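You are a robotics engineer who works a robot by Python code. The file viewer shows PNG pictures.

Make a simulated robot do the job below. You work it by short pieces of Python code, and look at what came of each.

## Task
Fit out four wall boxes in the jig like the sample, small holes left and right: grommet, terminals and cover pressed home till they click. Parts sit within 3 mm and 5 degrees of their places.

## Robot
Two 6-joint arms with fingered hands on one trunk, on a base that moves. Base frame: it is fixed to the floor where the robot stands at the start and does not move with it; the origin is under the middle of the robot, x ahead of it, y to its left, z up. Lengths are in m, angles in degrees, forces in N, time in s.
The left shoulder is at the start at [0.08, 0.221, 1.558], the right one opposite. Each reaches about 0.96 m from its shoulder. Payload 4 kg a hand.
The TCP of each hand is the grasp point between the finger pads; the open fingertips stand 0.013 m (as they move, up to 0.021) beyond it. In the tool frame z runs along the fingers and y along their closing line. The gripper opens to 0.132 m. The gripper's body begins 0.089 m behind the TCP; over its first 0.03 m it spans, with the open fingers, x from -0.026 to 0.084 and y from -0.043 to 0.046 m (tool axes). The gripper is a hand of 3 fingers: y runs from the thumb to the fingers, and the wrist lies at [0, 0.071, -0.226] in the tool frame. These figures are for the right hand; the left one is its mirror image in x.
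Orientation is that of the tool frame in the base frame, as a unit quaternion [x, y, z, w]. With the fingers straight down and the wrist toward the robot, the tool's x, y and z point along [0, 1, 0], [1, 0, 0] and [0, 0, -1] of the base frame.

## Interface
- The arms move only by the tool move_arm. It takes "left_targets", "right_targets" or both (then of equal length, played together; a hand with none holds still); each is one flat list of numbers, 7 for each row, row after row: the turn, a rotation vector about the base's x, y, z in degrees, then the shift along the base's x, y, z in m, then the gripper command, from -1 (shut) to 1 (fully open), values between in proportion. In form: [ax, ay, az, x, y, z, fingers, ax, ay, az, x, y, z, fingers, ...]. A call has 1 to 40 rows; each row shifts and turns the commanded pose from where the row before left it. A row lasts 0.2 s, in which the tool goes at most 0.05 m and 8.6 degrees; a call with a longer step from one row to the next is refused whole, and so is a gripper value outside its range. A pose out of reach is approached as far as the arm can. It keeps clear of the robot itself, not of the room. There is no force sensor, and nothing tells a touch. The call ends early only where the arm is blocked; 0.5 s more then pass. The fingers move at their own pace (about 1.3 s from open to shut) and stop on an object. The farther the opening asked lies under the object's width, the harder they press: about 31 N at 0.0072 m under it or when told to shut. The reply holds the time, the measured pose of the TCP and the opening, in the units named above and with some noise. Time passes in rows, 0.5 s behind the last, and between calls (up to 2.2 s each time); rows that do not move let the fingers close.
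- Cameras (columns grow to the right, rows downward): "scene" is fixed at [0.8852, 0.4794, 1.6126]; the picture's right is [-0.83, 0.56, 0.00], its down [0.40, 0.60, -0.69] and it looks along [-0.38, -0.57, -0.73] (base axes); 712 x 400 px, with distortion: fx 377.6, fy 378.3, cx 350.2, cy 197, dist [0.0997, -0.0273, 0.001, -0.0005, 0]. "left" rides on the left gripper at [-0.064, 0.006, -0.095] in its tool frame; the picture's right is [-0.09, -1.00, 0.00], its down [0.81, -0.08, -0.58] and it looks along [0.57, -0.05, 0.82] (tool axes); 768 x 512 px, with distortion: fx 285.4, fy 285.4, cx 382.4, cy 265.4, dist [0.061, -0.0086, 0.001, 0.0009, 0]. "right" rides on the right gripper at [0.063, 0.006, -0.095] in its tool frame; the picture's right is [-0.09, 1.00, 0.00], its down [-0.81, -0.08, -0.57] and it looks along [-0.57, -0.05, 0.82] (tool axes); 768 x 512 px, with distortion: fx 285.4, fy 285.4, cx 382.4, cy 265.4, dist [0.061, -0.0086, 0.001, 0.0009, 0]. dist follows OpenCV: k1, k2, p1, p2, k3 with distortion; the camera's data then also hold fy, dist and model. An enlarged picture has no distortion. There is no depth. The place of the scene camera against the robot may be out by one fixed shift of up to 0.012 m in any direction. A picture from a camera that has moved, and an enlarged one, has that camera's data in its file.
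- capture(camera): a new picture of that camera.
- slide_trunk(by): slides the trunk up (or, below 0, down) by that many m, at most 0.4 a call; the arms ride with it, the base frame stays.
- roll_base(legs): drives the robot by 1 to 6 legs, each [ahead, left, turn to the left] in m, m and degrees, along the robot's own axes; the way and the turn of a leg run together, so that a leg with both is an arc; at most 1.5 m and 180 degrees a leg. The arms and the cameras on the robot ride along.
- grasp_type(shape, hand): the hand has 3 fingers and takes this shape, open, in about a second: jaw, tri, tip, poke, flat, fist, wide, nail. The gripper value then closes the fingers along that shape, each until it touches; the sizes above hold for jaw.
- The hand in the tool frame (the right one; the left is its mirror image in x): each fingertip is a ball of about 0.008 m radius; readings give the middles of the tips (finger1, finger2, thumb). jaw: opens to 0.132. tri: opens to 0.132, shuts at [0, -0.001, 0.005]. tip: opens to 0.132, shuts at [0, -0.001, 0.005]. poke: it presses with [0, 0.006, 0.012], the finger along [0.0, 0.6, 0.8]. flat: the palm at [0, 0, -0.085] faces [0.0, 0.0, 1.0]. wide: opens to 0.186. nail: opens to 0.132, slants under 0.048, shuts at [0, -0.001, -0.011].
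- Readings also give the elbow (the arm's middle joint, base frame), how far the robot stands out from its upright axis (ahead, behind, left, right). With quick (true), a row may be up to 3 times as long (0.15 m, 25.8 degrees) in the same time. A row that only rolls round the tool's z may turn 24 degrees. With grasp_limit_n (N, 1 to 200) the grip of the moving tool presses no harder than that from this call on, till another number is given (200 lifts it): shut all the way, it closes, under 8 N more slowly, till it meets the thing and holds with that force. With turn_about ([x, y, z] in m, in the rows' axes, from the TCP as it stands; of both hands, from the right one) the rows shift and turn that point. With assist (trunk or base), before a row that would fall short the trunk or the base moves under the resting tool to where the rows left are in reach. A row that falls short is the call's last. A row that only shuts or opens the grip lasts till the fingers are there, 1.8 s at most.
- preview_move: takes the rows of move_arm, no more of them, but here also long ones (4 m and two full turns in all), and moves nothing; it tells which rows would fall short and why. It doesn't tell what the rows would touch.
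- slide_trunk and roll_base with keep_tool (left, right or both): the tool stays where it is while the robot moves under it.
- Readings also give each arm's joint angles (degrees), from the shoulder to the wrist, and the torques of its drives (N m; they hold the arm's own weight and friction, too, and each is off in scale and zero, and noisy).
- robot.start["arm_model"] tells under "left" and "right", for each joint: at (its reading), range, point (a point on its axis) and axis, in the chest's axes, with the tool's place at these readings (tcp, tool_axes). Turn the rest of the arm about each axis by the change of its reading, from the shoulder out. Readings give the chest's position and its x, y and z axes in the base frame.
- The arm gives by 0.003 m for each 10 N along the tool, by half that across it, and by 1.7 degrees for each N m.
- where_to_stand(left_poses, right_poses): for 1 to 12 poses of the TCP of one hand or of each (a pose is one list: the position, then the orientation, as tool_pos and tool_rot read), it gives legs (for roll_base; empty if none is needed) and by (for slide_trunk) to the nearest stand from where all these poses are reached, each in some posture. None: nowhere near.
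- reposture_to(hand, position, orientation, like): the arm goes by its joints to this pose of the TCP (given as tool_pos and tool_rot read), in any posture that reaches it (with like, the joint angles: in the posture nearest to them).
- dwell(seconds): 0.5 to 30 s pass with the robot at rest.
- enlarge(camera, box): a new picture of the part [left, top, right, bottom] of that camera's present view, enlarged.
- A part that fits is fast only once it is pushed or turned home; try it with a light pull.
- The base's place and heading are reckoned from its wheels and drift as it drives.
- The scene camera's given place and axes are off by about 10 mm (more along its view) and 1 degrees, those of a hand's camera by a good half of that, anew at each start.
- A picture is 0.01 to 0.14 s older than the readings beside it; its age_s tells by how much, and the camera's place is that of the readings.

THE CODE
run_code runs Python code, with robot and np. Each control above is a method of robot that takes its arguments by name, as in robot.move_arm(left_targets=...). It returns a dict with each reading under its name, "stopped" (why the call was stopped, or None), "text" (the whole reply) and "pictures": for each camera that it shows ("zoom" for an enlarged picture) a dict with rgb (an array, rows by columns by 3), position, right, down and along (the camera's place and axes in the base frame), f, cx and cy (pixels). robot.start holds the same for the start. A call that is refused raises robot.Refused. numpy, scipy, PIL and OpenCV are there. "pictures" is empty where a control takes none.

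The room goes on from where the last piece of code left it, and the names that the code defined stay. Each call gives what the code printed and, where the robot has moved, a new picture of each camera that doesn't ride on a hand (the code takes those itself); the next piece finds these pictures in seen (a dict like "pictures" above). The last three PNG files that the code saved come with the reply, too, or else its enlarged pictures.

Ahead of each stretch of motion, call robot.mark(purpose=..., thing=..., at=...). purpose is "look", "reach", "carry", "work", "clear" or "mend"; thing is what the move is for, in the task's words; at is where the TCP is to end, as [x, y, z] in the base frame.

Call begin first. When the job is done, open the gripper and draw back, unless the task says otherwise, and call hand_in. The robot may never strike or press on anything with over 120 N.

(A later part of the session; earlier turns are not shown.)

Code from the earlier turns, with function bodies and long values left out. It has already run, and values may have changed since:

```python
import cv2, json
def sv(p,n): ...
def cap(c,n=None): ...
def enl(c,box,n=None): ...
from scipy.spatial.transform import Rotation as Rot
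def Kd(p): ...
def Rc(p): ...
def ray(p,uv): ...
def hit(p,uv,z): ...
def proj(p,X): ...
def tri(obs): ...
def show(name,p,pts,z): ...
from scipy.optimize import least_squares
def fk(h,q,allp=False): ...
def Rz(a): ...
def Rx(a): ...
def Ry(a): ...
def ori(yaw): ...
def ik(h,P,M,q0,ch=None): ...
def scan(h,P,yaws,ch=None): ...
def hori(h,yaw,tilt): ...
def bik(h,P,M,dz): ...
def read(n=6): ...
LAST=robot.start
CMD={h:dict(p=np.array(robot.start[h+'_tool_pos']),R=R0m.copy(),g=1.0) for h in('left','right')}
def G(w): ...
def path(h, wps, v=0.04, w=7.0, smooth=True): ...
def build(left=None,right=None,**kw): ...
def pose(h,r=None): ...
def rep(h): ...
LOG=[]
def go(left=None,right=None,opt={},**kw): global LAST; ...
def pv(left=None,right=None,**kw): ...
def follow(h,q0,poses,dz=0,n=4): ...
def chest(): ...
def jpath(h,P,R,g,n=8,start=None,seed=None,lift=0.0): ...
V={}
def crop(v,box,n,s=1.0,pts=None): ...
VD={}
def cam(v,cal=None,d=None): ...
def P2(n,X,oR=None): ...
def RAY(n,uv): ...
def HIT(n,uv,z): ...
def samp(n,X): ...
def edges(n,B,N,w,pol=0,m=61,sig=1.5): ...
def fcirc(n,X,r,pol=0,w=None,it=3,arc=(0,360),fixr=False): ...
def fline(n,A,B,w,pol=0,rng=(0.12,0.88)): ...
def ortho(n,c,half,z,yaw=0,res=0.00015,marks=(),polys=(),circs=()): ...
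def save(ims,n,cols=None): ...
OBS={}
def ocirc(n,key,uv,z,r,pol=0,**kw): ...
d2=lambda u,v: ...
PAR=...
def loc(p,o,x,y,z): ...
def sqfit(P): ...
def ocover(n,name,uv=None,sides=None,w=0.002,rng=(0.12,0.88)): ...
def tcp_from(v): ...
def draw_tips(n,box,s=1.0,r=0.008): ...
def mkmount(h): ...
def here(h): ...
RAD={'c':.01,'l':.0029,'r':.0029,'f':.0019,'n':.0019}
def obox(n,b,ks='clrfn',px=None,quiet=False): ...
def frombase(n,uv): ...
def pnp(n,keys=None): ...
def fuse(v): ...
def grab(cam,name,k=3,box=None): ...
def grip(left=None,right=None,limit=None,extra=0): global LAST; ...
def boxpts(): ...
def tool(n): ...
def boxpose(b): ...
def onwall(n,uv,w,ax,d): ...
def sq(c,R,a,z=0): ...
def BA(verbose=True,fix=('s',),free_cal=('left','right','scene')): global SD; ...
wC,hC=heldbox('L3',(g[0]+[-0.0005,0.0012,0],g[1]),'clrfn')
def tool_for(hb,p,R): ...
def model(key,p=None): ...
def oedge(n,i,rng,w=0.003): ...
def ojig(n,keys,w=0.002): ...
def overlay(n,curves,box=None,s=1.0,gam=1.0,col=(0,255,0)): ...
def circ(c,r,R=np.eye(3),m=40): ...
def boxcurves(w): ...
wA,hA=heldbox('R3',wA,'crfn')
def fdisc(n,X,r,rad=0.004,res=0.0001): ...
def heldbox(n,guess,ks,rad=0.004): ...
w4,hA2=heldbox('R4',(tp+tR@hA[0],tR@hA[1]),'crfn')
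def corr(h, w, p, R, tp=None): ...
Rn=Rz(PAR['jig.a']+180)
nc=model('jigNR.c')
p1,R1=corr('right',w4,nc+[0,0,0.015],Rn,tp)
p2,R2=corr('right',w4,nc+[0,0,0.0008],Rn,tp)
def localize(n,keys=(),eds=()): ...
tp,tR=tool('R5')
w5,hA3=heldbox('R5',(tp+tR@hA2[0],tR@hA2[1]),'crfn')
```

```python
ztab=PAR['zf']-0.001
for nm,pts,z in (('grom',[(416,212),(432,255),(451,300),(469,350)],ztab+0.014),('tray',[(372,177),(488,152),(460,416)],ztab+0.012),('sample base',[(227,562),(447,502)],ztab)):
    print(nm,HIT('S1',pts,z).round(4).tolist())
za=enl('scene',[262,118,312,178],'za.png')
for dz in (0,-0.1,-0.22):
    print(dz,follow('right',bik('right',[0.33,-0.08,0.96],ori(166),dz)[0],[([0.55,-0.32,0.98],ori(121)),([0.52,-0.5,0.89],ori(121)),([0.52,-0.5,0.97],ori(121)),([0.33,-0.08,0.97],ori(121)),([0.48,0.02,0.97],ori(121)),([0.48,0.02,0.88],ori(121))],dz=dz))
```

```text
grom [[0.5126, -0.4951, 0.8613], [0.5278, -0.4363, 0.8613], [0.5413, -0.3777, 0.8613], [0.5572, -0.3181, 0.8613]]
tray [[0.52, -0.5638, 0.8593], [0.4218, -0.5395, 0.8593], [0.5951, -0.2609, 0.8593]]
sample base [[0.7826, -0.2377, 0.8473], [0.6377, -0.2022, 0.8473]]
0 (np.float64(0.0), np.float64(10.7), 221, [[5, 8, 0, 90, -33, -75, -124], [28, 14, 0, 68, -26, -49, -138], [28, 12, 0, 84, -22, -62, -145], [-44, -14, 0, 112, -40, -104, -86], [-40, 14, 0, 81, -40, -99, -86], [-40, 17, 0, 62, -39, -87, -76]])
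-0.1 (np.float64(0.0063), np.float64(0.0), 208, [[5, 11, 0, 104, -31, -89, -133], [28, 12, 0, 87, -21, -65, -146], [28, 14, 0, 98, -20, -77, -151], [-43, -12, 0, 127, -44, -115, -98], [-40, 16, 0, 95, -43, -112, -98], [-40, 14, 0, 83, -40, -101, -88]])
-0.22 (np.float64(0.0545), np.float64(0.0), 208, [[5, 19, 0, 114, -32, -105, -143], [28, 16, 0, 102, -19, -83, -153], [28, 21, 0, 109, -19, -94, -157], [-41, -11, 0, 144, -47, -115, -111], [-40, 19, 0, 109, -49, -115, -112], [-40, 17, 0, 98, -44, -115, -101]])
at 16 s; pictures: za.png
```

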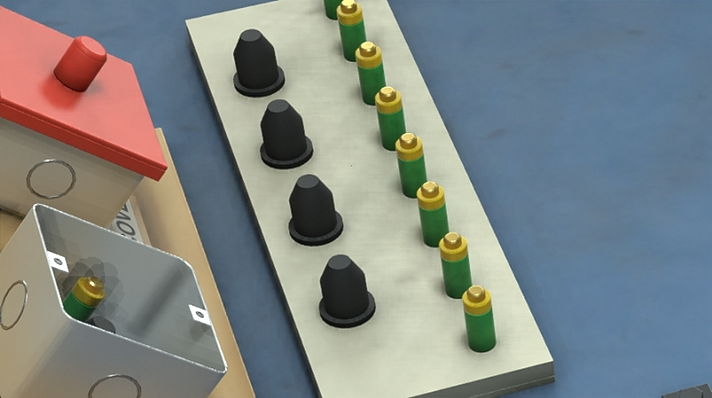

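```python
c=CMD['right']
robot.mark(purpose='clear',thing='wall box',at=[0.55,-0.32,0.98])
grip(None,G(0.095))
Rw=[(c['p']+[0,0,0.06],None,None,0.025),([0.38,-0.14,0.98],ori(158),None),([0.55,-0.32,0.98],ori(121),G(0.06))]
pv(None,Rw);go(None,Rw);here('right')
grab('right','R6',3);crop(V['R6'],[0,0,9999,9999],'r.png',0.5)
```

```text
right t 17.4 pos [ 0.3335 -0.0758  0.8955] err mm [0.1 1.8 1.7] rot err [ 0.1  -0.16 -0.09] open 0.0933 q [-41.6, -19.1, 0.0, 103.9, -35.4, -65.5, -115.2] chest z 1.5584
[[0.0123, 0.0545, 0.0047], [-0.0122, 0.0546, 0.0056], [0.0002, -0.0564, 0.0046]]
13 rows every row is in reach
right fingertips at the last pose, as now bent (base frame): [[0.511, -0.277, 0.976], [0.531, -0.265, 0.976], [0.578, -0.366, 0.977]]
right t 20.6 pos [ 0.5485 -0.3161  0.9822] err mm [-1.5  3.9  2.2] rot err [ 0.14 -0.08  0.07] open 0.0592 q [4.7, 7.6, 0.0, 91.4, -32.4, -75.3, -124.1] chest z 1.5582
right tcp(cam) [ 0.5504 -0.319   0.98  ] err [0.4 1.  0. ] rot [ 0.15 -0.13  0.1 ]
at 21 s; pictures: scene, r.png
```

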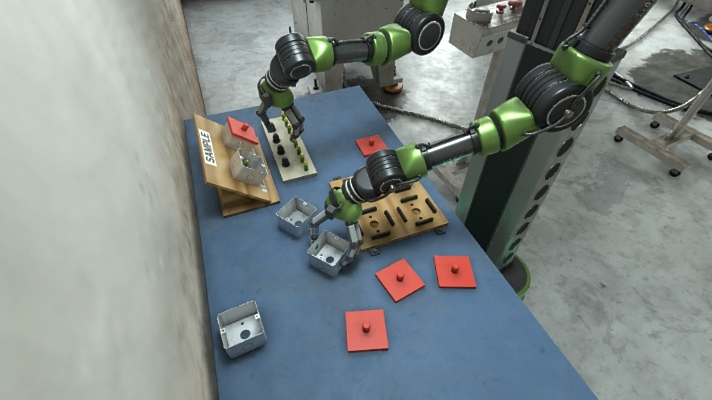

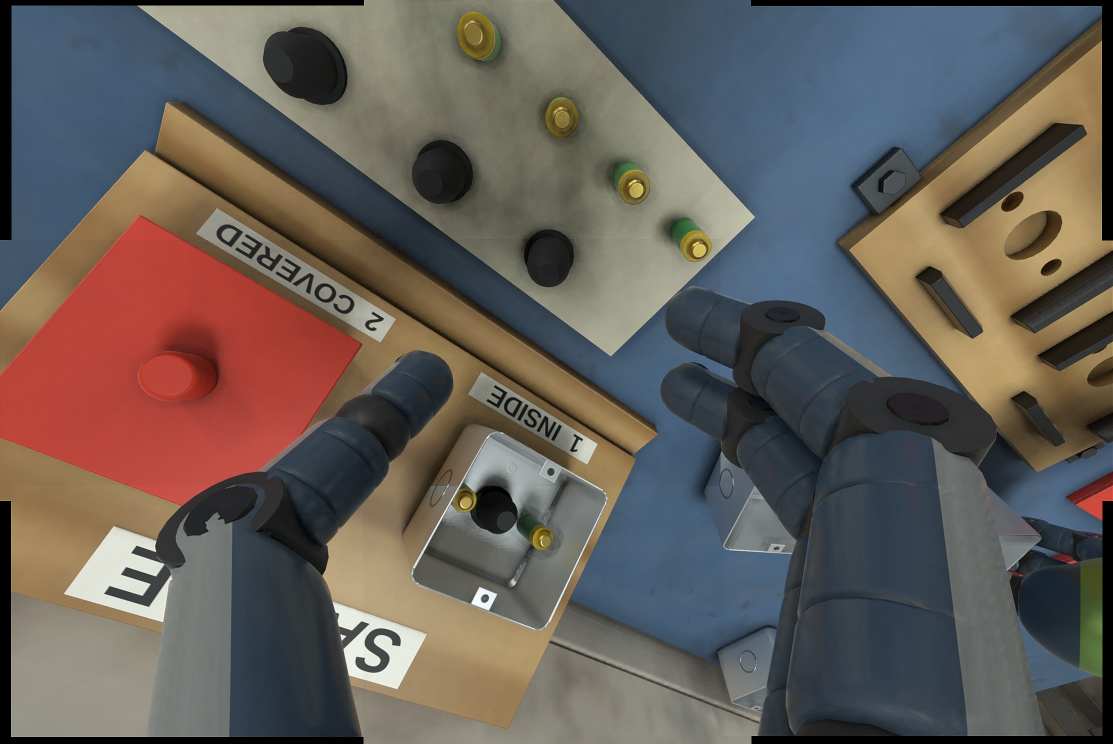

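```python
zs=enl('right',[265,285,435,440],'zs.png')
pT,RT=tool_for(hC,model('jigFL.c')+[0,0,0.025],Rz(PAR['jig.a']))
c=CMD['left']
Lw=[(c['p']+[0,0,0.05],None,None,0.02),([pT[0]+0.01,pT[1],0.935],RT,None,0.03),(pT,RT,None,0.02)]
print(pT);pv(Lw)
robot.mark(purpose='carry',thing='wall box',at=pT.tolist())
go(Lw);here('left')
grab('left','L4',3);crop(V['L4'],[0,0,9999,9999],'l.png',0.5)
```

```text
[0.4756 0.0121 0.9141]
11 rows every row is in reach
left fingertips at the last pose, as now bent (base frame): [[0.496, 0.051, 0.918], [0.477, 0.056, 0.904], [0.467, -0.029, 0.911]]
left t 23.5 pos [0.4747 0.013  0.9154] err mm [-0.9  0.9  1.3] rot err [-0.01 -0.09  0.26] open 0.0678 q [-21.9, -10.7, 0.0, 93.4, 44.6, -52.2, 67.1] chest z 1.5582
left tcp(cam) [0.4749 0.0137 0.9147] err [-0.7  1.6  0.6] rot [-0.06 -0.08  0.36]
at 23 s; pictures: scene, zs.png, l.png
```

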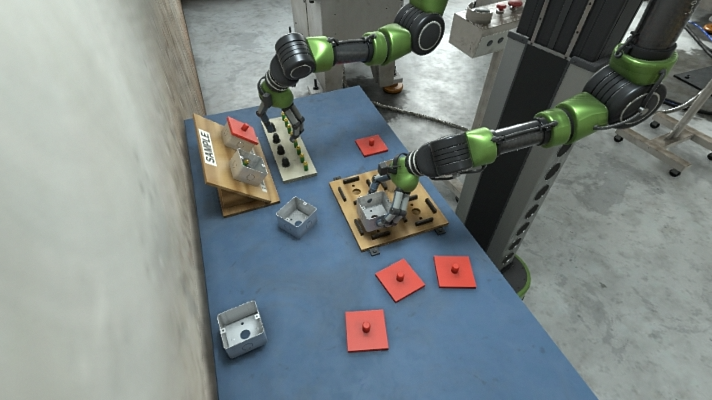

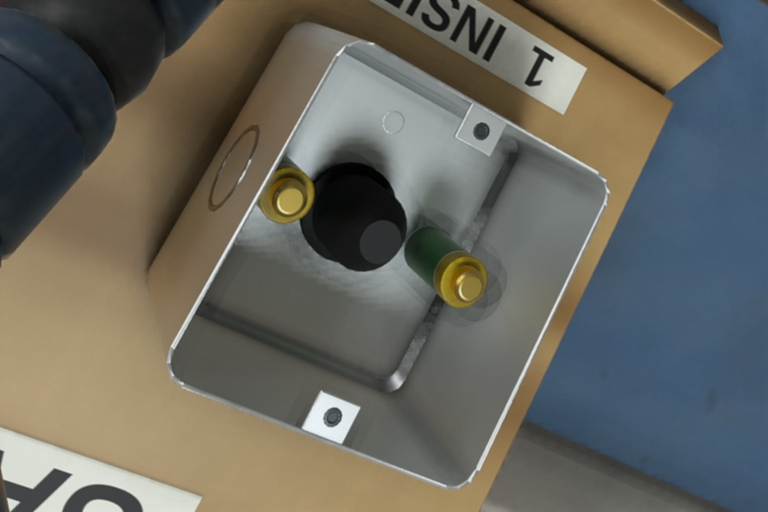

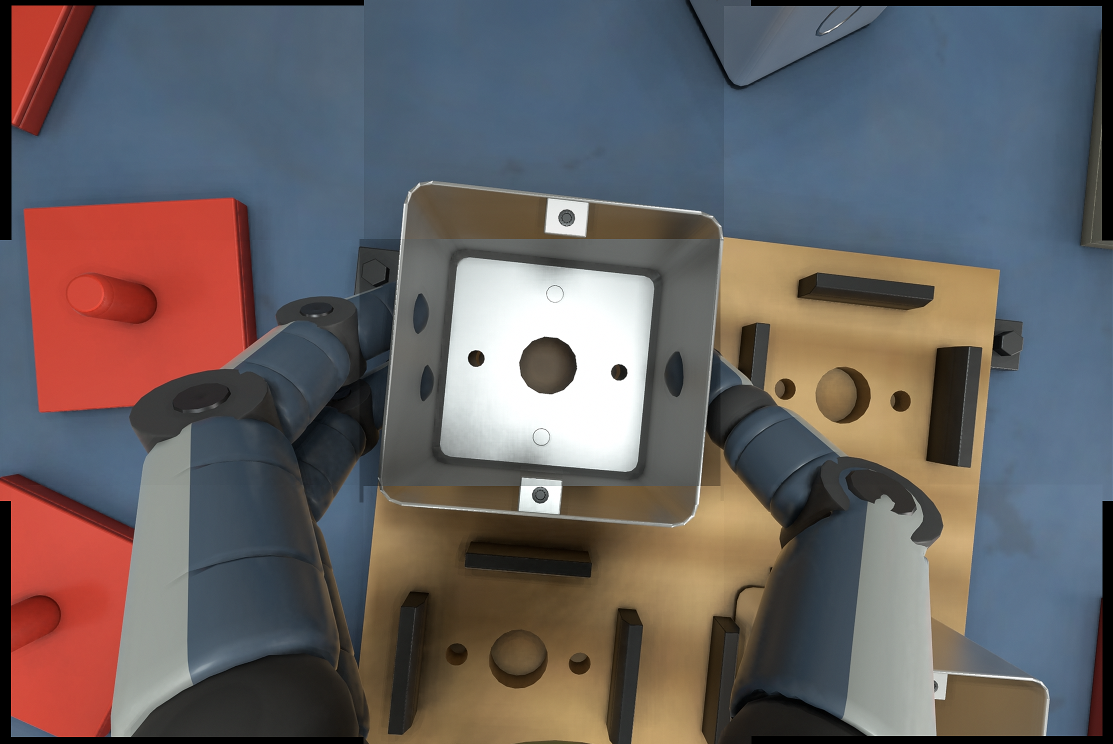

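```python
ojig('L4',['FR.c','FR.l','FR.r','NL.c','NL.l','NL.r']);oedge('L4',0,(0.03,0.45));oedge('L4',3,(0.4,0.72));oedge('L4',1,(0.52,0.75))
ojig('R6',['FR.c','FR.l','FR.r'],w=0.003)
BA(False);print({k:round(PAR[k],4) for k in('zf','zj','px','py','jig.x','jig.y','jig.a','H')},VD['L4'],VD['R6'])
tp,tR=tool('L4');w4,hC2=heldbox('L4',(tp+tR@hC[0],tR@hC[1]),'clrfn')
nc=model('jigFL.c');print('offset mm',((w4[0]-nc)*1000).round(1))
```

```text
L4 FR.c r 11.96 e 0.04 [ 0.5 -0.3]
L4 FR.l r 4.47 e 0.03 [ 0.5 -0.1]
L4 FR.r r 4.46 e 0.03 [ 0.4 -0.4]
L4 NL.c r 11.96 e 0.04 [0.2 0.4]
L4 NL.l r 4.47 e 0.03 [0.3 0.5]
L4 NL.r r 4.48 e 0.03 [0.2 0.3]
L4 edge 0 0.022
L4 edge 3 0.031
L4 edge 1 0.016
R6 FR.c r 11.92 e 0.04 [-1.  -0.2]
R6 FR.l r 4.42 e 0.04 [-1. -0.]
R6 FR.r r 4.44 e 0.03 [-1.  -0.2]
cost 30.5 n 311 111
left rot [ 0.04  0.29 -0.17] +- [0.06 0.05 0.07] shift [-0.1  1.6 -4.9] +- [0.5 0.5 0.7]
right rot [ 0.14 -0.88  0.44] +- [0.06 0.06 0.07] shift [ 1.7 -1.   0.4] +- [0.4 0.5 0.7]
scene rot [0.14 0.22 0.89] +- [0.06 0.08 0.06] shift [14.3  3.6  0.7] +- [1.4 1.3 1. ]
big []
{'zf': np.float64(0.8484), 'zj': np.float64(0.8598), 'px': np.float64(0.12), 'py': np.float64(0.124), 'jig.x': np.float64(0.4055), 'jig.y': np.float64(-0.0329), 'jig.a': np.float64(-14.0699), 'H': np.float64(0.049)} [ 0.0001 -0.0002 -0.0002  0.0003  0.0004  0.0005] [-0.0002 -0.0003  0.0001  0.      0.0006  0.0006]
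L4 box [0.4774 0.0136 0.8848] rpy [  0.02  -0.11 -13.66] in tool [14.8  0.7 26. ] cost 0.1
offset mm [-1.4  1.  25. ]
at 23 s; pictures: none, as the robot has not moved
```

```python
def lower(h,w,tp,nest,flip=0):
    Rn=Rz(PAR['jig.a']+flip);nc=model('jig'+nest+'.c')
    p1,R1=corr(h,w,nc+[0,0,0.015],Rn,tp);p2,R2=corr(h,w,nc+[0,0,0.0006],Rn,tp)
    robot.mark(purpose='carry',thing='wall box',at=p2.tolist())
    go(**{h:[(p1,R1,None,0.006),(p2,R2,None,0.006)]})
lower('left',w4,tp,'FL')
grab('left','L5',3)
localize('L5',['FR.c','FR.r','NL.c','NL.l','NL.r'],[(0,(0.1,0.45))])
tp,tR=tool('L5');w5,hC3=heldbox('L5',(tp+tR@hC2[0],tR@hC2[1]),'clrfn')
print('offset mm',((w5[0]-nc)*1000).round(1))
crop(V['L5'],[0,0,9999,9999],'l.png',0.5)
```

```text
left t 25.2 pos [0.4742 0.0134 0.894 ] err mm [-2.9  2.3  4.3] rot err [ 0.43 -0.36  0.34] open 0.0677 q [-21.9, -9.4, 0.0, 88.4, 46.4, -49.9, 63.6] chest z 1.5581
L5 FR.c r 11.89 e 0.04 [-0.4  0.7]
L5 FR.r r 4.45 e 0.02 [-0.5  0.7]
L5 NL.c r 11.93 e 0.04 [-0.4  0.7]
L5 NL.l r 4.47 e 0.03 [-0.5  0.7]
L5 NL.r r 4.47 e 0.02 [-0.4  0.7]
L5 edge 0 0.016
L5 pose corr (base) mm [ 0.3 -0.4 -0. ] deg [-0.07 -0.04  0.04] cost 0.6
L5 box [0.4787 0.0127 0.8636] rpy [  0.4    0.1  -14.01] in tool [14.9  0.7 25.8] cost 0.3
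offset mm [-0.1  0.1  3.8]
at 25 s; pictures: scene, l.png
```

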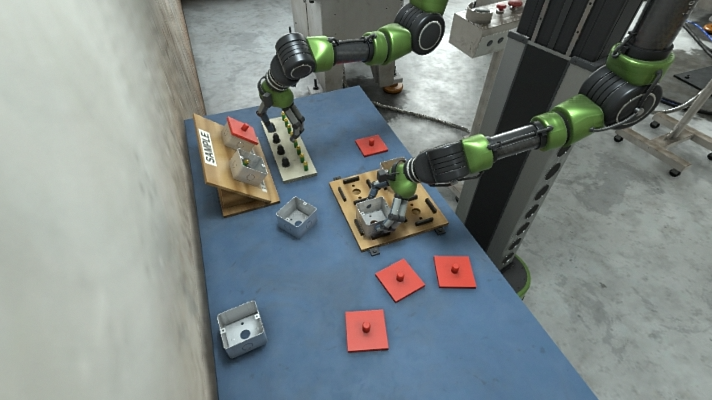

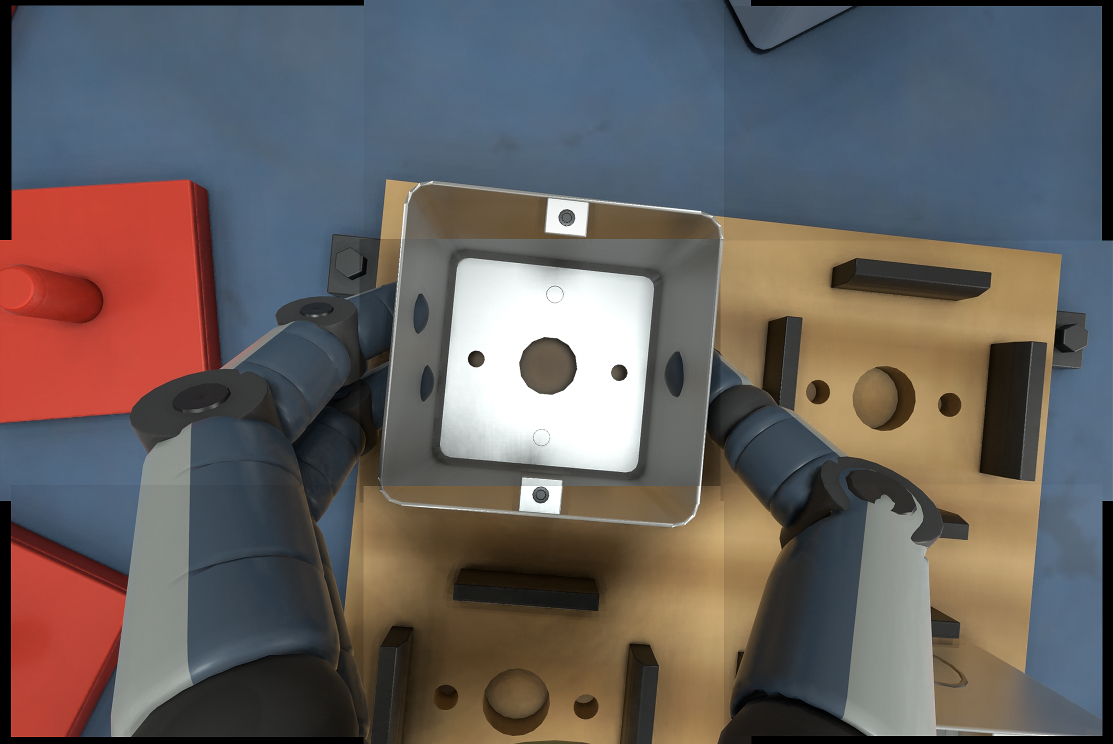

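```python
Rj=Rz(PAR['jig.a'])
def jf(X,nest): return ((np.array(X)-model('jig'+nest+'.c'))@Rj*1000).round(1)
def barcurves(nest,h,bi=0.0387,bo=0.0447,bl=0.0235):
    c=model('jig'+nest+'.c');C=[]
    for k in range(4):
        R=Rj@Rz(90*k)
        for z in (0,h): C.append([c+R@np.array(x+[z]) for x in([bi,bl],[bo,bl],[bo,-bl],[bi,-bl],[bi,bl])])
    return C
save([overlay('L5',barcurves('FR',0.010),s=1.5,gam=0.6)],'o.png')
print([jf(tp+tR@np.array(t),'FL') for t in LAST['left_fingertips']])
for l in LOG[-3:]: print(l['left_joint torques'],l['left_tool_pos'])
zq=enl('scene',[345,180,425,245],'zq.png')
```

```text
[array([ 8.7, 41.5, 36.8]), array([-9.7, 42.3, 23. ]), array([ -0.6, -43. ,  30.5])]
[0.05, 11.77, -1.01, 6.98, 0.06, 1.19, -0.19] [0.6241, 0.0303, 0.8786]
[-0.4, 5.46, -0.78, 8.41, 0.53, 0.86, -0.2] [0.4747, 0.013, 0.9154]
[-0.23, 4.72, -1.05, 5.04, 0.36, 0.37, 0.1] [0.4742, 0.0134, 0.894]
at 25 s; pictures: o.png, zq.png
```

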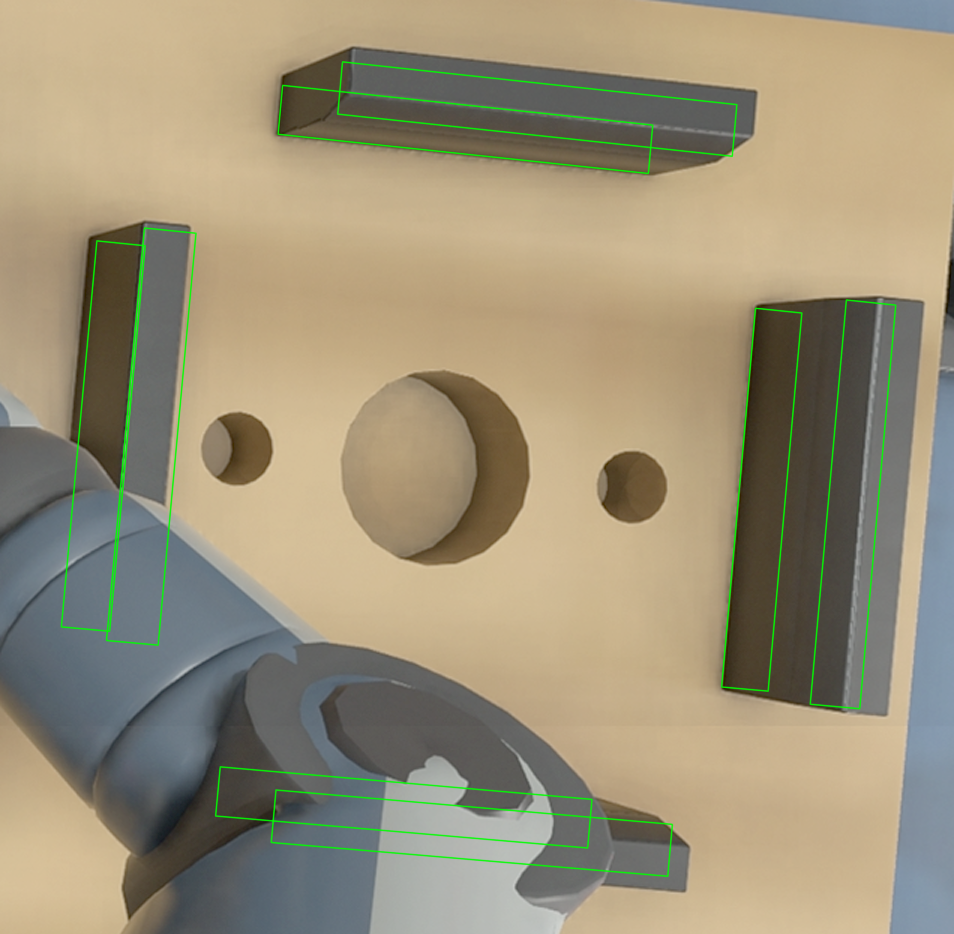

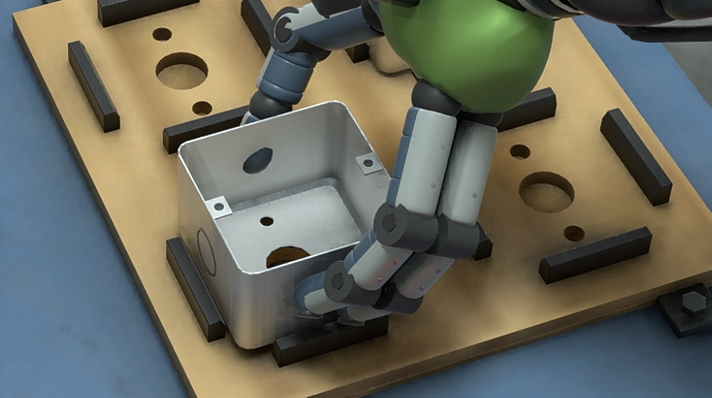

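```python
zrim=PAR['zf']+PAR['H']
def boxgrip(b,t): 
    a=PAR[b+'.a'];return np.array([PAR[b+'.x'],PAR[b+'.y'],zrim-0.0115])-0.005*np.sin(np.radians(t))*Rz(a)[:,0],hori('left',a,t)
nFR=model('jigFR.c');nNL=model('jigNL.c');aj=PAR['jig.a']
up=lambda p,z:np.array([p[0],p[1],z])
for dz,t in((-0.16,45),(-0.18,45),(-0.2,45),(-0.2,40),(-0.22,40)):
    pD,RD=boxgrip('boxD',t);pB,RB=boxgrip('boxB',35)
    print(dz,t,follow('left',bik('left',up(pB,0.95),RB,dz)[0],[(pB,RB),(up(nFR,0.95),hori('left',aj,35)),(up(nFR,0.9),hori('left',aj,35)),(up(pD,0.95),RD),(pD,RD),(up(pD,0.96),RD),(up(nNL,0.965),hori('left',aj,t)),(up(nNL,0.9),hori('left',aj,t))],dz=dz))
```

```text
-0.16 45 (np.float64(0.0055), np.float64(0.1), 309, [[-37, 20, 0, 78, -1, -47, 134], [-41, -3, 0, 118, 23, -70, 105], [-41, -5, 0, 112, 25, -62, 102], [-3, 46, 0, 41, 53, -60, 50], [-4, 55, 0, 12, 66, -49, 29], [-3, 46, 0, 43, 53, -62, 52], [-26, -34, 0, 140, 36, -61, 81], [-26, -35, 0, 130, 41, -52, 72]])
-0.18 45 (np.float64(0.0), np.float64(3.9), 292, [[-37, 20, 0, 81, -1, -50, 134], [-41, -2, 0, 120, 23, -73, 107], [-41, -4, 0, 114, 24, -65, 103], [-3, 45, 0, 46, 52, -63, 54], [-3, 51, 0, 23, 60, -53, 37], [-3, 45, 0, 48, 51, -64, 55], [-26, -33, 0, 143, 35, -64, 83], [-26, -35, 0, 133, 39, -54, 75]])
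-0.2 45 (np.float64(0.0), np.float64(1.0), 276, [[-37, 21, 0, 84, -1, -54, 134], [-41, 0, 0, 123, 22, -76, 108], [-41, -3, 0, 117, 24, -68, 105], [-3, 45, 0, 50, 50, -65, 57], [-3, 48, 0, 33, 56, -57, 44], [-3, 45, 0, 51, 50, -66, 58], [-26, -32, 0, 146, 34, -67, 86], [-26, -35, 0, 136, 38, -57, 77]])
-0.2 40 (np.float64(0.0), np.float64(0.6), 291, [[-37, 21, 0, 84, -1, -54, 134], [-41, 0, 0, 123, 22, -76, 108], [-41, -3, 0, 117, 24, -68, 105], [-4, 49, 0, 45, 49, -67, 60], [-4, 53, 0, 25, 55, -58, 47], [-4, 49, 0, 47, 48, -69, 61], [-25, -28, 0, 146, 34, -75, 90], [-25, -32, 0, 137, 36, -65, 83]])
-0.22 40 (np.float64(0.0116), np.float64(0.0), 277, [[-37, 21, 0, 87, -1, -57, 134], [-41, 1, 0, 125, 22, -79, 110], [-41, -2, 0, 119, 23, -71, 106], [-4, 49, 0, 48, 48, -70, 63], [-4, 51, 0, 34, 52, -62, 52], [-4, 49, 0, 50, 47, -71, 64], [-24, -26, 0, 147, 35, -78, 91], [-25, -31, 0, 140, 35, -68, 85]])
at 25 s; pictures: none, as the robot has not moved
```

```python
def slide(by,keep):
    global LAST
    LAST=robot.slide_trunk(by=by,**({'keep_tool':keep} if keep else {}));LOG.append({k:v for k,v in LAST.items() if k!='pictures'})
    if LAST['stopped']: print('STOPPED',LAST['stopped'])
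    for h in('left','right'):
        if keep not in(h,'both'): CMD[h]['p']=CMD[h]['p']+[0,0,by]
        rep(h)
c=CMD['left'];pB,RB=boxgrip('boxB',35)
robot.mark(purpose='clear',thing='wall box',at=(c['p']+[0,0,0.06]).tolist())
go([(c['p']+[0,0,0.003],None,None)]) if False else None
grip(G(0.095))
robot.mark(purpose='reach',thing='wall box',at=up(pB,0.955).tolist())
Lw=[(c['p']+[0,0,0.06],None,None,0.025),([0.54,-0.03,0.96],hori('left',0,35),None),(up(pB,0.955),RB,G(0.10))]
pv(Lw);go(Lw)
slide(-0.18,'both')
grab('left','L6',3);crop(V['L6'],[0,0,9999,9999],'l.png',0.5)
```

```text
left t 27.2 pos [0.4762 0.0108 0.8897] err mm [-0.9 -0.3  0. ] rot err [-0.01 -0.3   0.21] open 0.0935 q [-21.8, -9.2, 0.0, 87.7, 47.2, -49.7, 62.9] chest z 1.5581
[[-0.0118, 0.0547, 0.0055], [0.0119, 0.0563, 0.0043], [0.0, -0.0558, 0.0044]]
10 rows every row is in reach
left fingertips at the last pose, as now bent (base frame): [[0.623, -0.053, 0.958], [0.604, -0.059, 0.944], [0.65, -0.161, 0.952]]
left t 29.7 pos [ 0.6285 -0.108   0.9555] err mm [-2.4  1.4  0.5] rot err [-0.02  0.29 -0.01] open 0.0978 q [-37.2, 20.8, 0.0, 62.1, -1.4, -31.9, 134.4] chest z 1.5581
left t 32.9 pos [ 0.6294 -0.1088  0.9551] err mm [-1.5  0.6  0.1] rot err [-0.11  0.17 -0.05] open 0.098 q [-37.2, 21.7, 0.0, 91.2, -0.7, -61.7, 133.5] chest z 1.3787
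right t 32.9 pos [ 0.5505 -0.3175  0.9814] err mm [0.5 2.5 1.4] rot err [ 0.17 -0.19  0.21] open 0.0593 q [4.6, 15.8, 0.0, 112.2, -31.8, -99.9, -139.3] chest z 1.3787
at 33 s; pictures: scene, l.png
```

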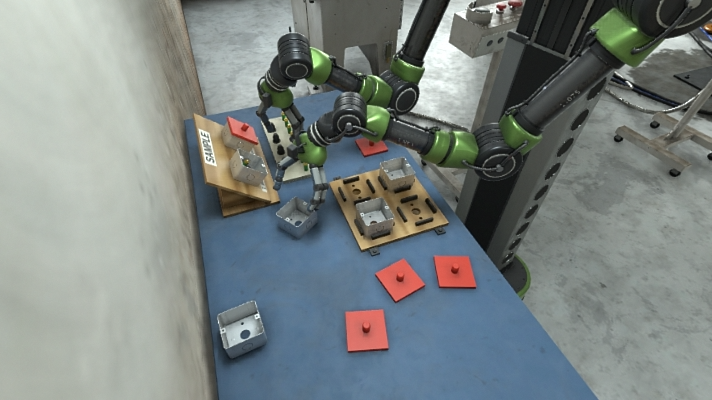

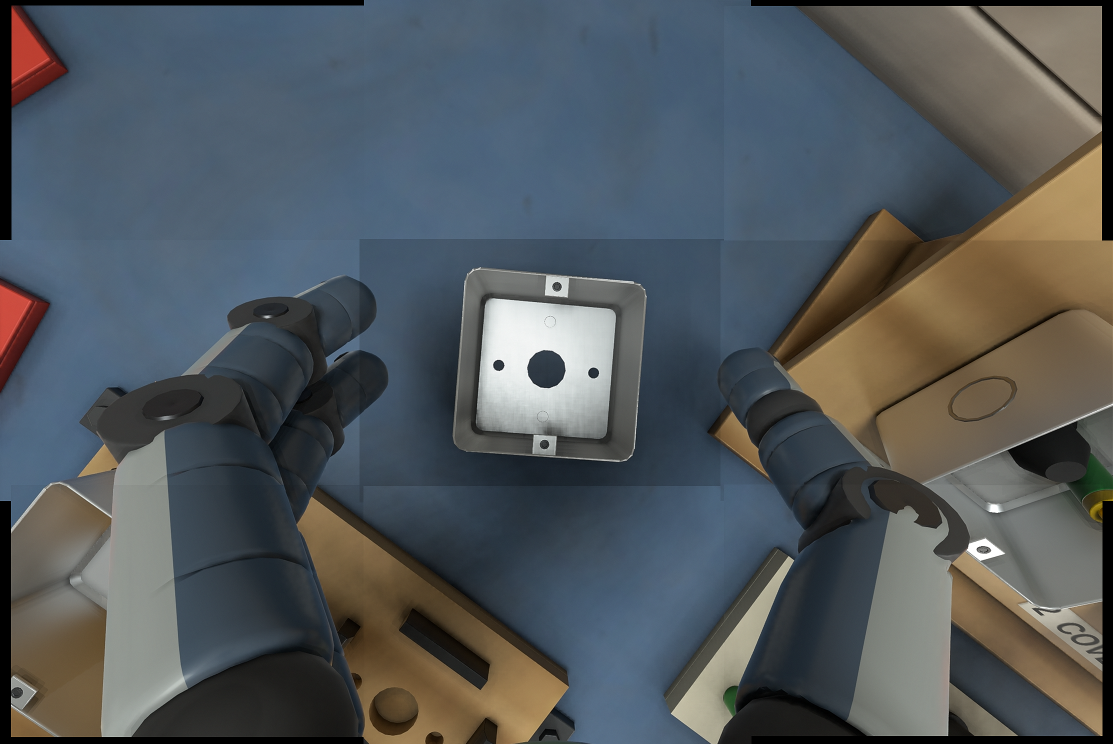

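```python
obox('L6','boxB',quiet=True);ojig('L6',['FR.c']);BA(False)
def offset(n):
    h=V[n]['cam'];tp,tR=tool(n);c=V[n]['cmd'][h];return tp-c['p'],tR@c['R'].T
def aim(n,p,R):
    dp,dR=offset(n);return np.array(p)-dp,dR.T@R
print(offset('L6')[0])
pB,RB=aim('L6',*boxgrip('boxB',35))
robot.mark(purpose='reach',thing='wall box',at=pB.tolist())
go([(pB+[0,0,0.03],RB,None,0.025),(pB,RB,None,0.02)])
grip(G(0.06))
grab('left','L7',2,[230,100,540,400])
wB,hB=heldbox('L7',boxpose('boxB'),'clrfn')
pT,RT=tool_for(hB,model('jigFR.c')+[0,0,0.025],Rz(PAR['jig.a']))
c=CMD['left']
Lw=[(c['p']+[0,0,0.05],None,None,0.02),([pT[0]+0.01,pT[1],0.938],RT,None,0.03),(pT,RT,None,0.02)]
print(pT);pv(Lw)
```

```text
L6 FR.c r 11.93 e 0.04 [-0.5 -0. ]
cost 33.1 n 347 123
left rot [ 0.05  0.31 -0.18] +- [0.05 0.04 0.07] shift [-0.1  1.5 -4.8] +- [0.4 0.5 0.7]
right rot [ 0.14 -0.88  0.44] +- [0.06 0.06 0.07] shift [ 1.7 -1.   0.4] +- [0.4 0.5 0.7]
scene rot [0.14 0.21 0.9 ] +- [0.05 0.07 0.06] shift [14.5  3.5  0.6] +- [1.4 1.2 1. ]
big []
[-0.0013  0.001  -0.0006]
left t 34.6 pos [ 0.6289 -0.1089  0.8874] err mm [-3.3  1.5  0.8] rot err [0.21 0.03 0.02] open 0.098 q [-37.4, 19.6, 0.0, 82.5, -1.5, -50.7, 133.9] chest z 1.3786
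left t 36.5 pos [ 0.6302 -0.1093  0.8865] err mm [-2.   1.1 -0.1] rot err [0.21 0.03 0.02] open 0.0678 q [-37.3, 19.6, 0.0, 82.6, -1.4, -50.7, 133.7] chest z 1.3786
[[-0.0127, 0.0432, 0.0051], [0.0114, 0.0431, 0.0049], [0.0001, -0.0414, 0.0043]]
L7 box [ 0.6324 -0.1074  0.8485] rpy [-0.47  0.09 19.15] in tool [19.6  1.1 32.4] cost 0.2
[ 0.4456 -0.1084  0.9226]
12 rows every row is in reach
left fingertips at the last pose, as now bent (base frame): [[0.466, -0.067, 0.926], [0.448, -0.062, 0.912], [0.435, -0.148, 0.92]]
at 36 s; pictures: scene, 196_zoom.png, 197_zoom.png
```

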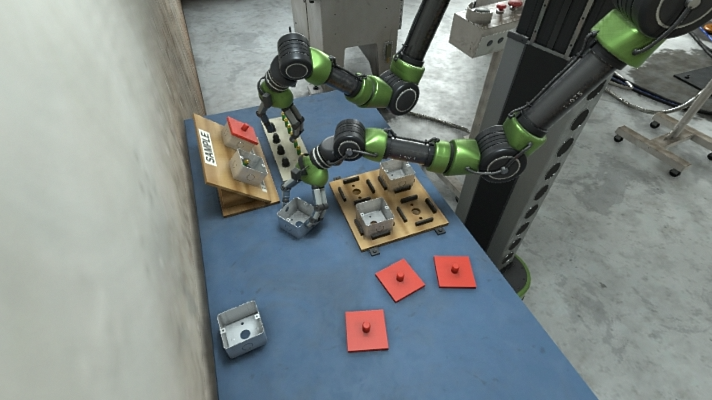

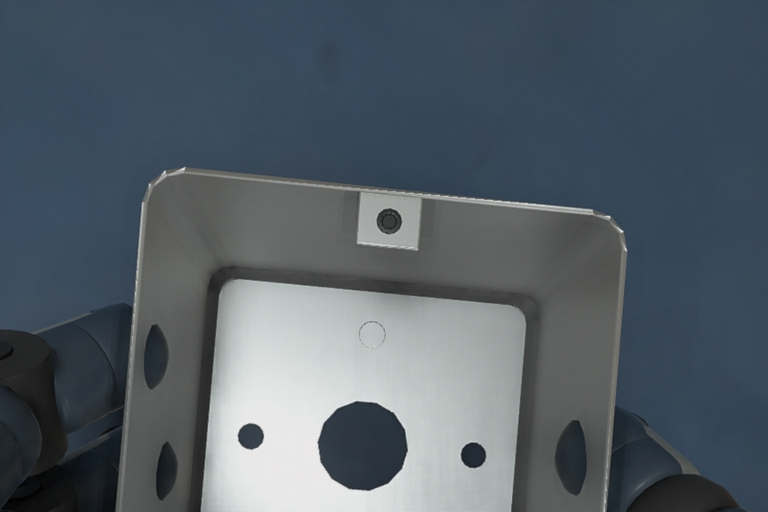

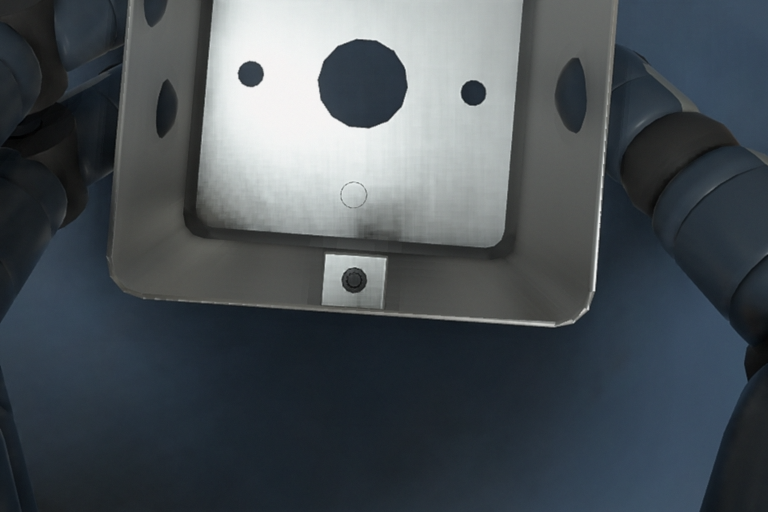

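```python
robot.mark(purpose='carry',thing='wall box',at=pT.tolist())
go(Lw)
grab('left','L8',3);crop(V['L8'],[0,0,9999,9999],'l.png',0.5)
```

```text
left t 39.4 pos [ 0.4447 -0.106   0.9237] err mm [-0.9  2.4  1.1] rot err [-0.23 -0.13  0.05] open 0.0678 q [-42.1, -3.9, 0.0, 118.2, 22.2, -67.9, 105.4] chest z 1.3781
at 39 s; pictures: scene, l.png
```

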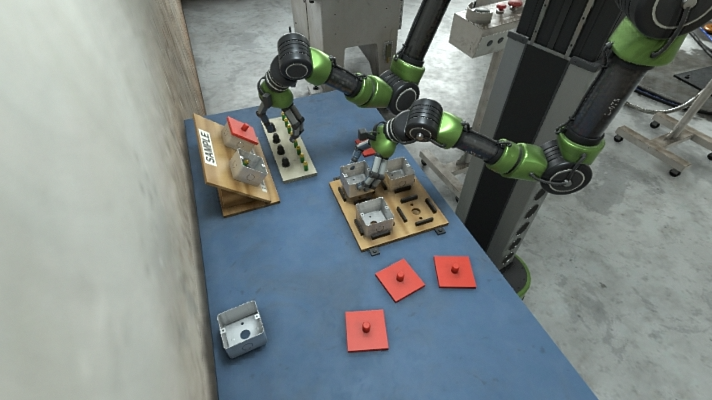

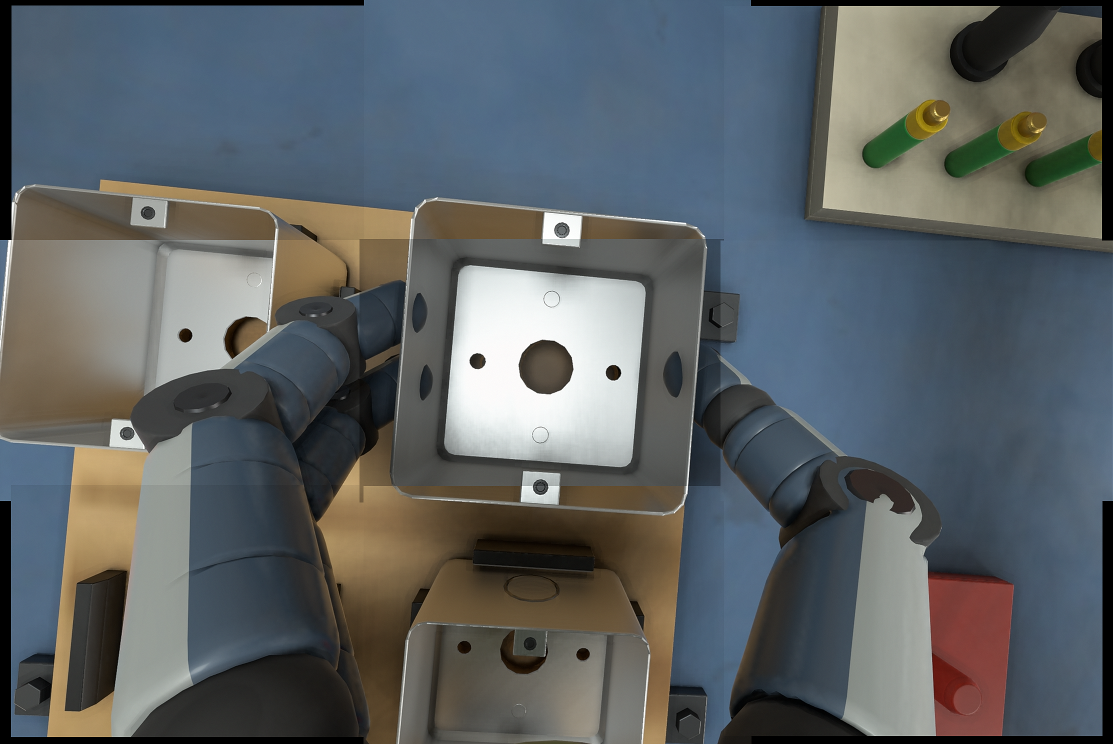

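```python
PAR['zfj']=PAR['zj']+0.0008
def addbox(nest):
    c=model('jig'+nest+'.c');PAR.update({'bxj'+nest+'.x':c[0],'bxj'+nest+'.y':c[1],'bxj'+nest+'.a':PAR['jig.a']})
def obox(n,b,ks='clrfn',quiet=False,rad=0.003):
    for k in ks:
        X0=model(b+'.'+k);X=fdisc(n,X0,RAD[k],rad);X,rr,e=fcirc(n,X,RAD[k],1,w=0.0008)
        bad=e>0.12 or abs(rr-RAD[k])>0.0003
        if not bad: OBS[(n,b+'.'+k)]=P2(n,X)
        if not quiet or bad: print(n,b,k,'r %.2f e %.2f'%(rr*1000,e),((X-X0)*1000).round(1)[:2],'DROPPED' if bad else '')
addbox('FL');addbox('NR')
obox('L8','bxjFL','lfn');obox('L8','bxjNR','lrf');obox('L6','bxjFL','n')
oedge('L8',0,(0.5,0.97));oedge('L8',1,(0.45,0.9));oedge('L8',3,(0.3,0.55))
BA(False);print({k:round(PAR[k],4) for k in PAR if k[:3] in('bxj','zfj','jig','zj')},VD['L8'])
tp,tR=tool('L8');w4,hB2=heldbox('L8',(tp+tR@hB[0],tR@hB[1]),'clrfn')
nc=model('jigFR.c');print('offset mm',((w4[0]-nc)*1000).round(1),[jf(model('bxj'+k+'.c'),k) for k in('FL','NR')])
```

```text
L8 bxjFL l r 2.67 e 0.07 [-0.7 -0.8] 
L8 bxjFL f r 2.01 e 0.04 [-0.5 -0.5] 
L8 bxjFL n r 2.00 e 0.03 [-0.7 -0.5] 
L8 bxjNR l r 2.72 e 0.06 [-0.   0.4] 
L8 bxjNR r r 2.71 e 0.07 [-0.3  0.4] 
L8 bxjNR f r 1.98 e 0.02 [-0.5  0.3] 
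L6 bxjFL n r 780.45 e 0.00 [-311.   716.7] DROPPED
L8 edge 0 0.021
L8 edge 1 0.018
L8 edge 3 0.03
cost 38.9 n 378 136
left rot [ 0.02  0.3  -0.17] +- [0.04 0.04 0.07] shift [-0.1  1.4 -4.8] +- [0.4 0.4 0.7]
right rot [ 0.18 -0.87  0.46] +- [0.05 0.06 0.07] shift [ 1.7 -0.9  0.4] +- [0.4 0.5 0.6]
scene rot [0.13 0.22 0.9 ] +- [0.05 0.07 0.06] shift [14.4  3.3  0.6] +- [1.4 1.2 1. ]
big []
{'zj': np.float64(0.8598), 'jig.x': np.float64(0.4054), 'jig.y': np.float64(-0.0329), 'jig.a': np.float64(-14.0779), 'zfj': np.float64(0.8604), 'bxjFL.x': np.float64(0.4788), 'bxjFL.y': np.float64(0.0117), 'bxjFL.a': np.float64(-14.0944), 'bxjNR.x': np.float64(0.3329), 'bxjNR.y': np.float64(-0.0781), 'bxjNR.a': np.float64(-14.3645)} [-0.0002 -0.0002 -0.0001 -0.0001 -0.0006  0.0004]
L8 box [ 0.4482 -0.1054  0.8842] rpy [ -0.1   -0.14 -13.95] in tool [19.7  1.1 32.7] cost 0.1
offset mm [-0.4  2.2 24.3] [array([ 0.2, -0.9,  0.6]), array([0.6, 0.5, 0.6])]
at 39 s; pictures: none, as the robot has not moved
```

```python
lower('left',w4,tp,'FR')
grab('left','L9',3)
obox('L9','bxjFL','f');obox('L9','bxjNR','lrf');oedge('L9',0,(0.45,0.9));oedge('L9',3,(0.42,0.55))
VD['L9']=pnp('L9')
tp,tR=tool('L9');w5,hB3=heldbox('L9',(tp+tR@hB2[0],tR@hB2[1]),'clrfn')
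print('offset mm',jf(w5[0],'FR'))
crop(V['L9'],[0,0,9999,9999],'l.png',0.4)
```

```text
left t 41.1 pos [ 0.4449 -0.1082  0.8993] err mm [-1.2  2.5  0.5] rot err [-0.36 -0.25  0.19] open 0.0678 q [-42.5, -4.6, 0.0, 114.9, 22.6, -64.1, 104.1] chest z 1.3781
L9 bxjFL f r 2.01 e 0.04 [0.5 0.1] 
L9 bxjNR l r 2.69 e 0.08 [1.1 0.3] 
L9 bxjNR r r 2.66 e 0.08 [1.2 0.5] 
L9 bxjNR f r 1.98 e 0.02 [1.  0.5] 
L9 edge 0 0.016
L9 edge 3 0.018
L9 pose corr (base) mm [-0.6 -0.6  0.3] deg [0.06 0.08 0.02] cost 1.2
L9 box [ 0.4483 -0.1084  0.861 ] rpy [ -0.14  -0.07 -14.02] in tool [19.7  1.2 32.7] cost 0.2
offset mm [-0.  -0.8  1.2]
at 41 s; pictures: scene, l.png
```

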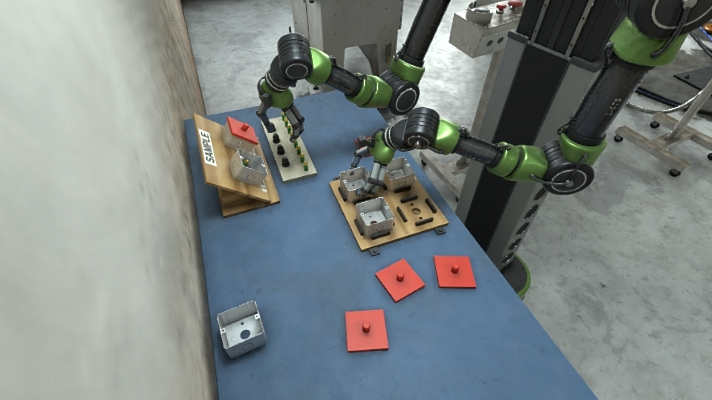

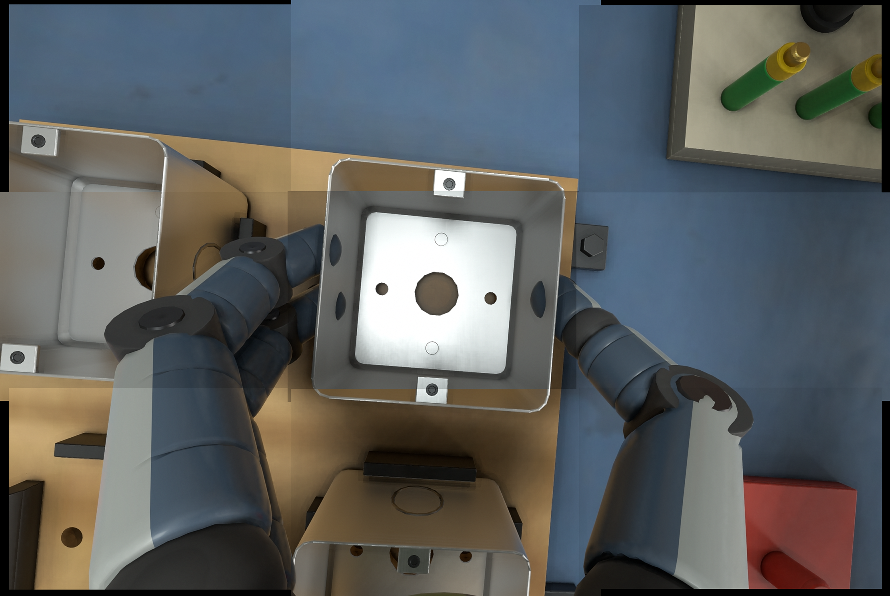

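```python
c=CMD['left'];pD,RD=boxgrip('boxD',45)
robot.mark(purpose='clear',thing='wall box',at=(c['p']+[0,0,0.06]).tolist())
grip(G(0.088))
pre=up(pD,0.945)
robot.mark(purpose='reach',thing='wall box',at=pre.tolist())
Lw=[(c['p']+[0,0,0.055],None,None,0.025),([0.55,-0.06,0.965],None,None),(pre,RD,G(0.102),0.045)]
pv(Lw);go(Lw)
grab('left','L10',2);crop(V['L10'],[0,0,9999,9999],'l.png',0.6)
obox('L10','boxD');BA(False);print(offset('L10')[0])
```

```text
left t 42.2 pos [ 0.4449 -0.1091  0.8991] err mm [-1.2  1.6  0.3] rot err [-0.36 -0.25  0.19] open 0.09 q [-42.5, -4.6, 0.0, 114.7, 22.6, -64.0, 104.1] chest z 1.3781
[[-0.0123, 0.0523, 0.0059], [0.0122, 0.0525, 0.0065], [0.0003, -0.0533, 0.0045]]
15 rows every row is in reach
left fingertips at the last pose, as now bent (base frame): [[0.88, 0.136, 0.949], [0.863, 0.139, 0.932], [0.852, 0.034, 0.942]]
left t 46.2 pos [0.8573 0.0868 0.9442] err mm [-2.7  1.4 -0.8] rot err [ 0.03  0.16 -0.12] open 0.1043 q [-3.3, 43.9, 0.0, 47.7, 51.7, -63.1, 53.9] chest z 1.3774
L10 boxD c r 9.93 e 0.08 [ 0.4 -1.1] 
L10 boxD l r 2.81 e 0.05 [ 0.5 -1.1] 
L10 boxD r r 2.87 e 0.04 [ 0.3 -1.1] 
L10 boxD f r 1.92 e 0.05 [ 0.3 -1.1] 
L10 boxD n r 1.89 e 0.04 [ 0.4 -1. ] 
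cost 43.7 n 412 148
left rot [ 0.    0.29 -0.15] +- [0.04 0.03 0.06] shift [-0.   1.4 -4.9] +- [0.4 0.4 0.7]
right rot [ 0.19 -0.89  0.48] +- [0.05 0.06 0.07] shift [ 1.7 -0.9  0.3] +- [0.4 0.5 0.6]
scene rot [0.12 0.25 0.93] +- [0.05 0.07 0.06] shift [13.9  3.   0.6] +- [1.3 1.2 0.9]
big []
[-0.0023  0.0023 -0.0016]
at 46 s; pictures: scene, l.png
```

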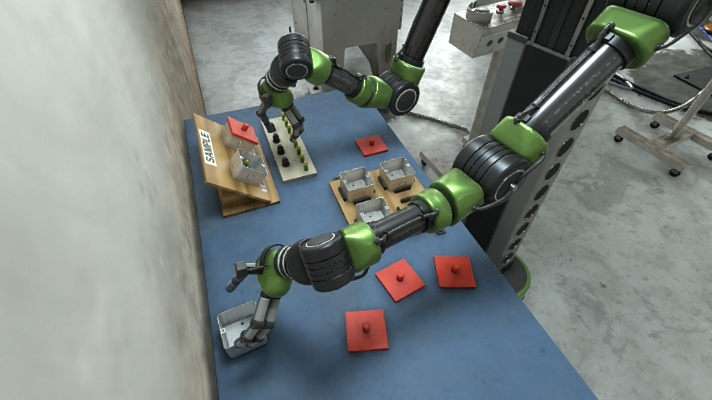

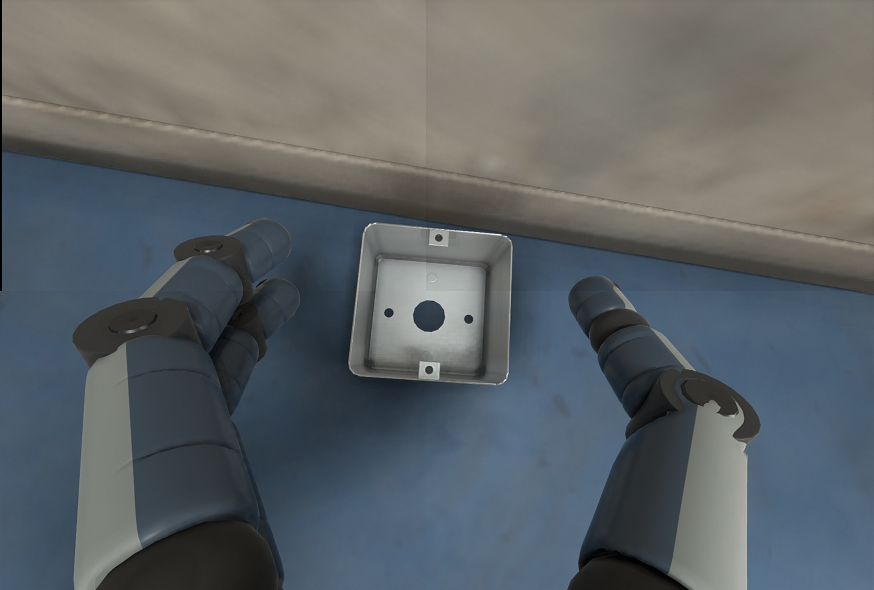

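```python
pD,RD=aim('L10',*boxgrip('boxD',45))
Lw=[(pD+[0,0,0.03],RD,None,0.025),(pD,RD,None,0.02)];pv(Lw)
robot.mark(purpose='reach',thing='wall box',at=pD.tolist())
go(Lw)
grip(G(0.06))
grab('left','L11',2,[230,150,540,400])
wD,hD=heldbox('L11',boxpose('boxD'),'clrfn')
pT,RT=tool_for(hD,model('jigNL.c')+[0,0,0.025],Rz(PAR['jig.a']))
c=CMD['left']
Lw=[(c['p']+[-0.005,0,0.045],None,None,0.02),([0.62,0.07,0.965],RT,None,0.045),([pT[0]+0.02,pT[1],0.965],RT,None,0.045),([pT[0],pT[1],0.955],RT,None,0.02),(pT,RT,None,0.02)]
print(pT);pv(Lw);sv(V['L11']['base'],'l.png')
```

```text
5 rows every row is in reach
left fingertips at the last pose, as now bent (base frame): [[0.883, 0.139, 0.892], [0.867, 0.142, 0.875], [0.854, 0.025, 0.884]]
left t 48.2 pos [0.8611 0.0837 0.8864] err mm [-1.4  1.  -1.2] rot err [0.02 0.25 0.06] open 0.1043 q [-3.6, 49.6, 0.0, 27.1, 59.1, -54.5, 39.7] chest z 1.3774
left t 49.6 pos [0.8611 0.0837 0.8862] err mm [-1.4  1.  -1.4] rot err [0.02 0.25 0.06] open 0.0674 q [-3.6, 49.6, 0.0, 27.1, 59.1, -54.4, 39.7] chest z 1.3774
[[-0.0118, 0.043, 0.0045], [0.012, 0.0435, 0.0047], [-0.0001, -0.0426, 0.0032]]
L11 box [0.8634 0.0843 0.8483] rpy [ -0.34   0.11 -10.27] in tool [25.2  0.9 27.6] cost 0.2
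[0.3606 0.0411 0.9223]
18 rows every row is in reach
left fingertips at the last pose, as now bent (base frame): [[0.381, 0.082, 0.927], [0.364, 0.087, 0.91], [0.351, 0.001, 0.92]]
at 50 s; pictures: scene, l.png
```

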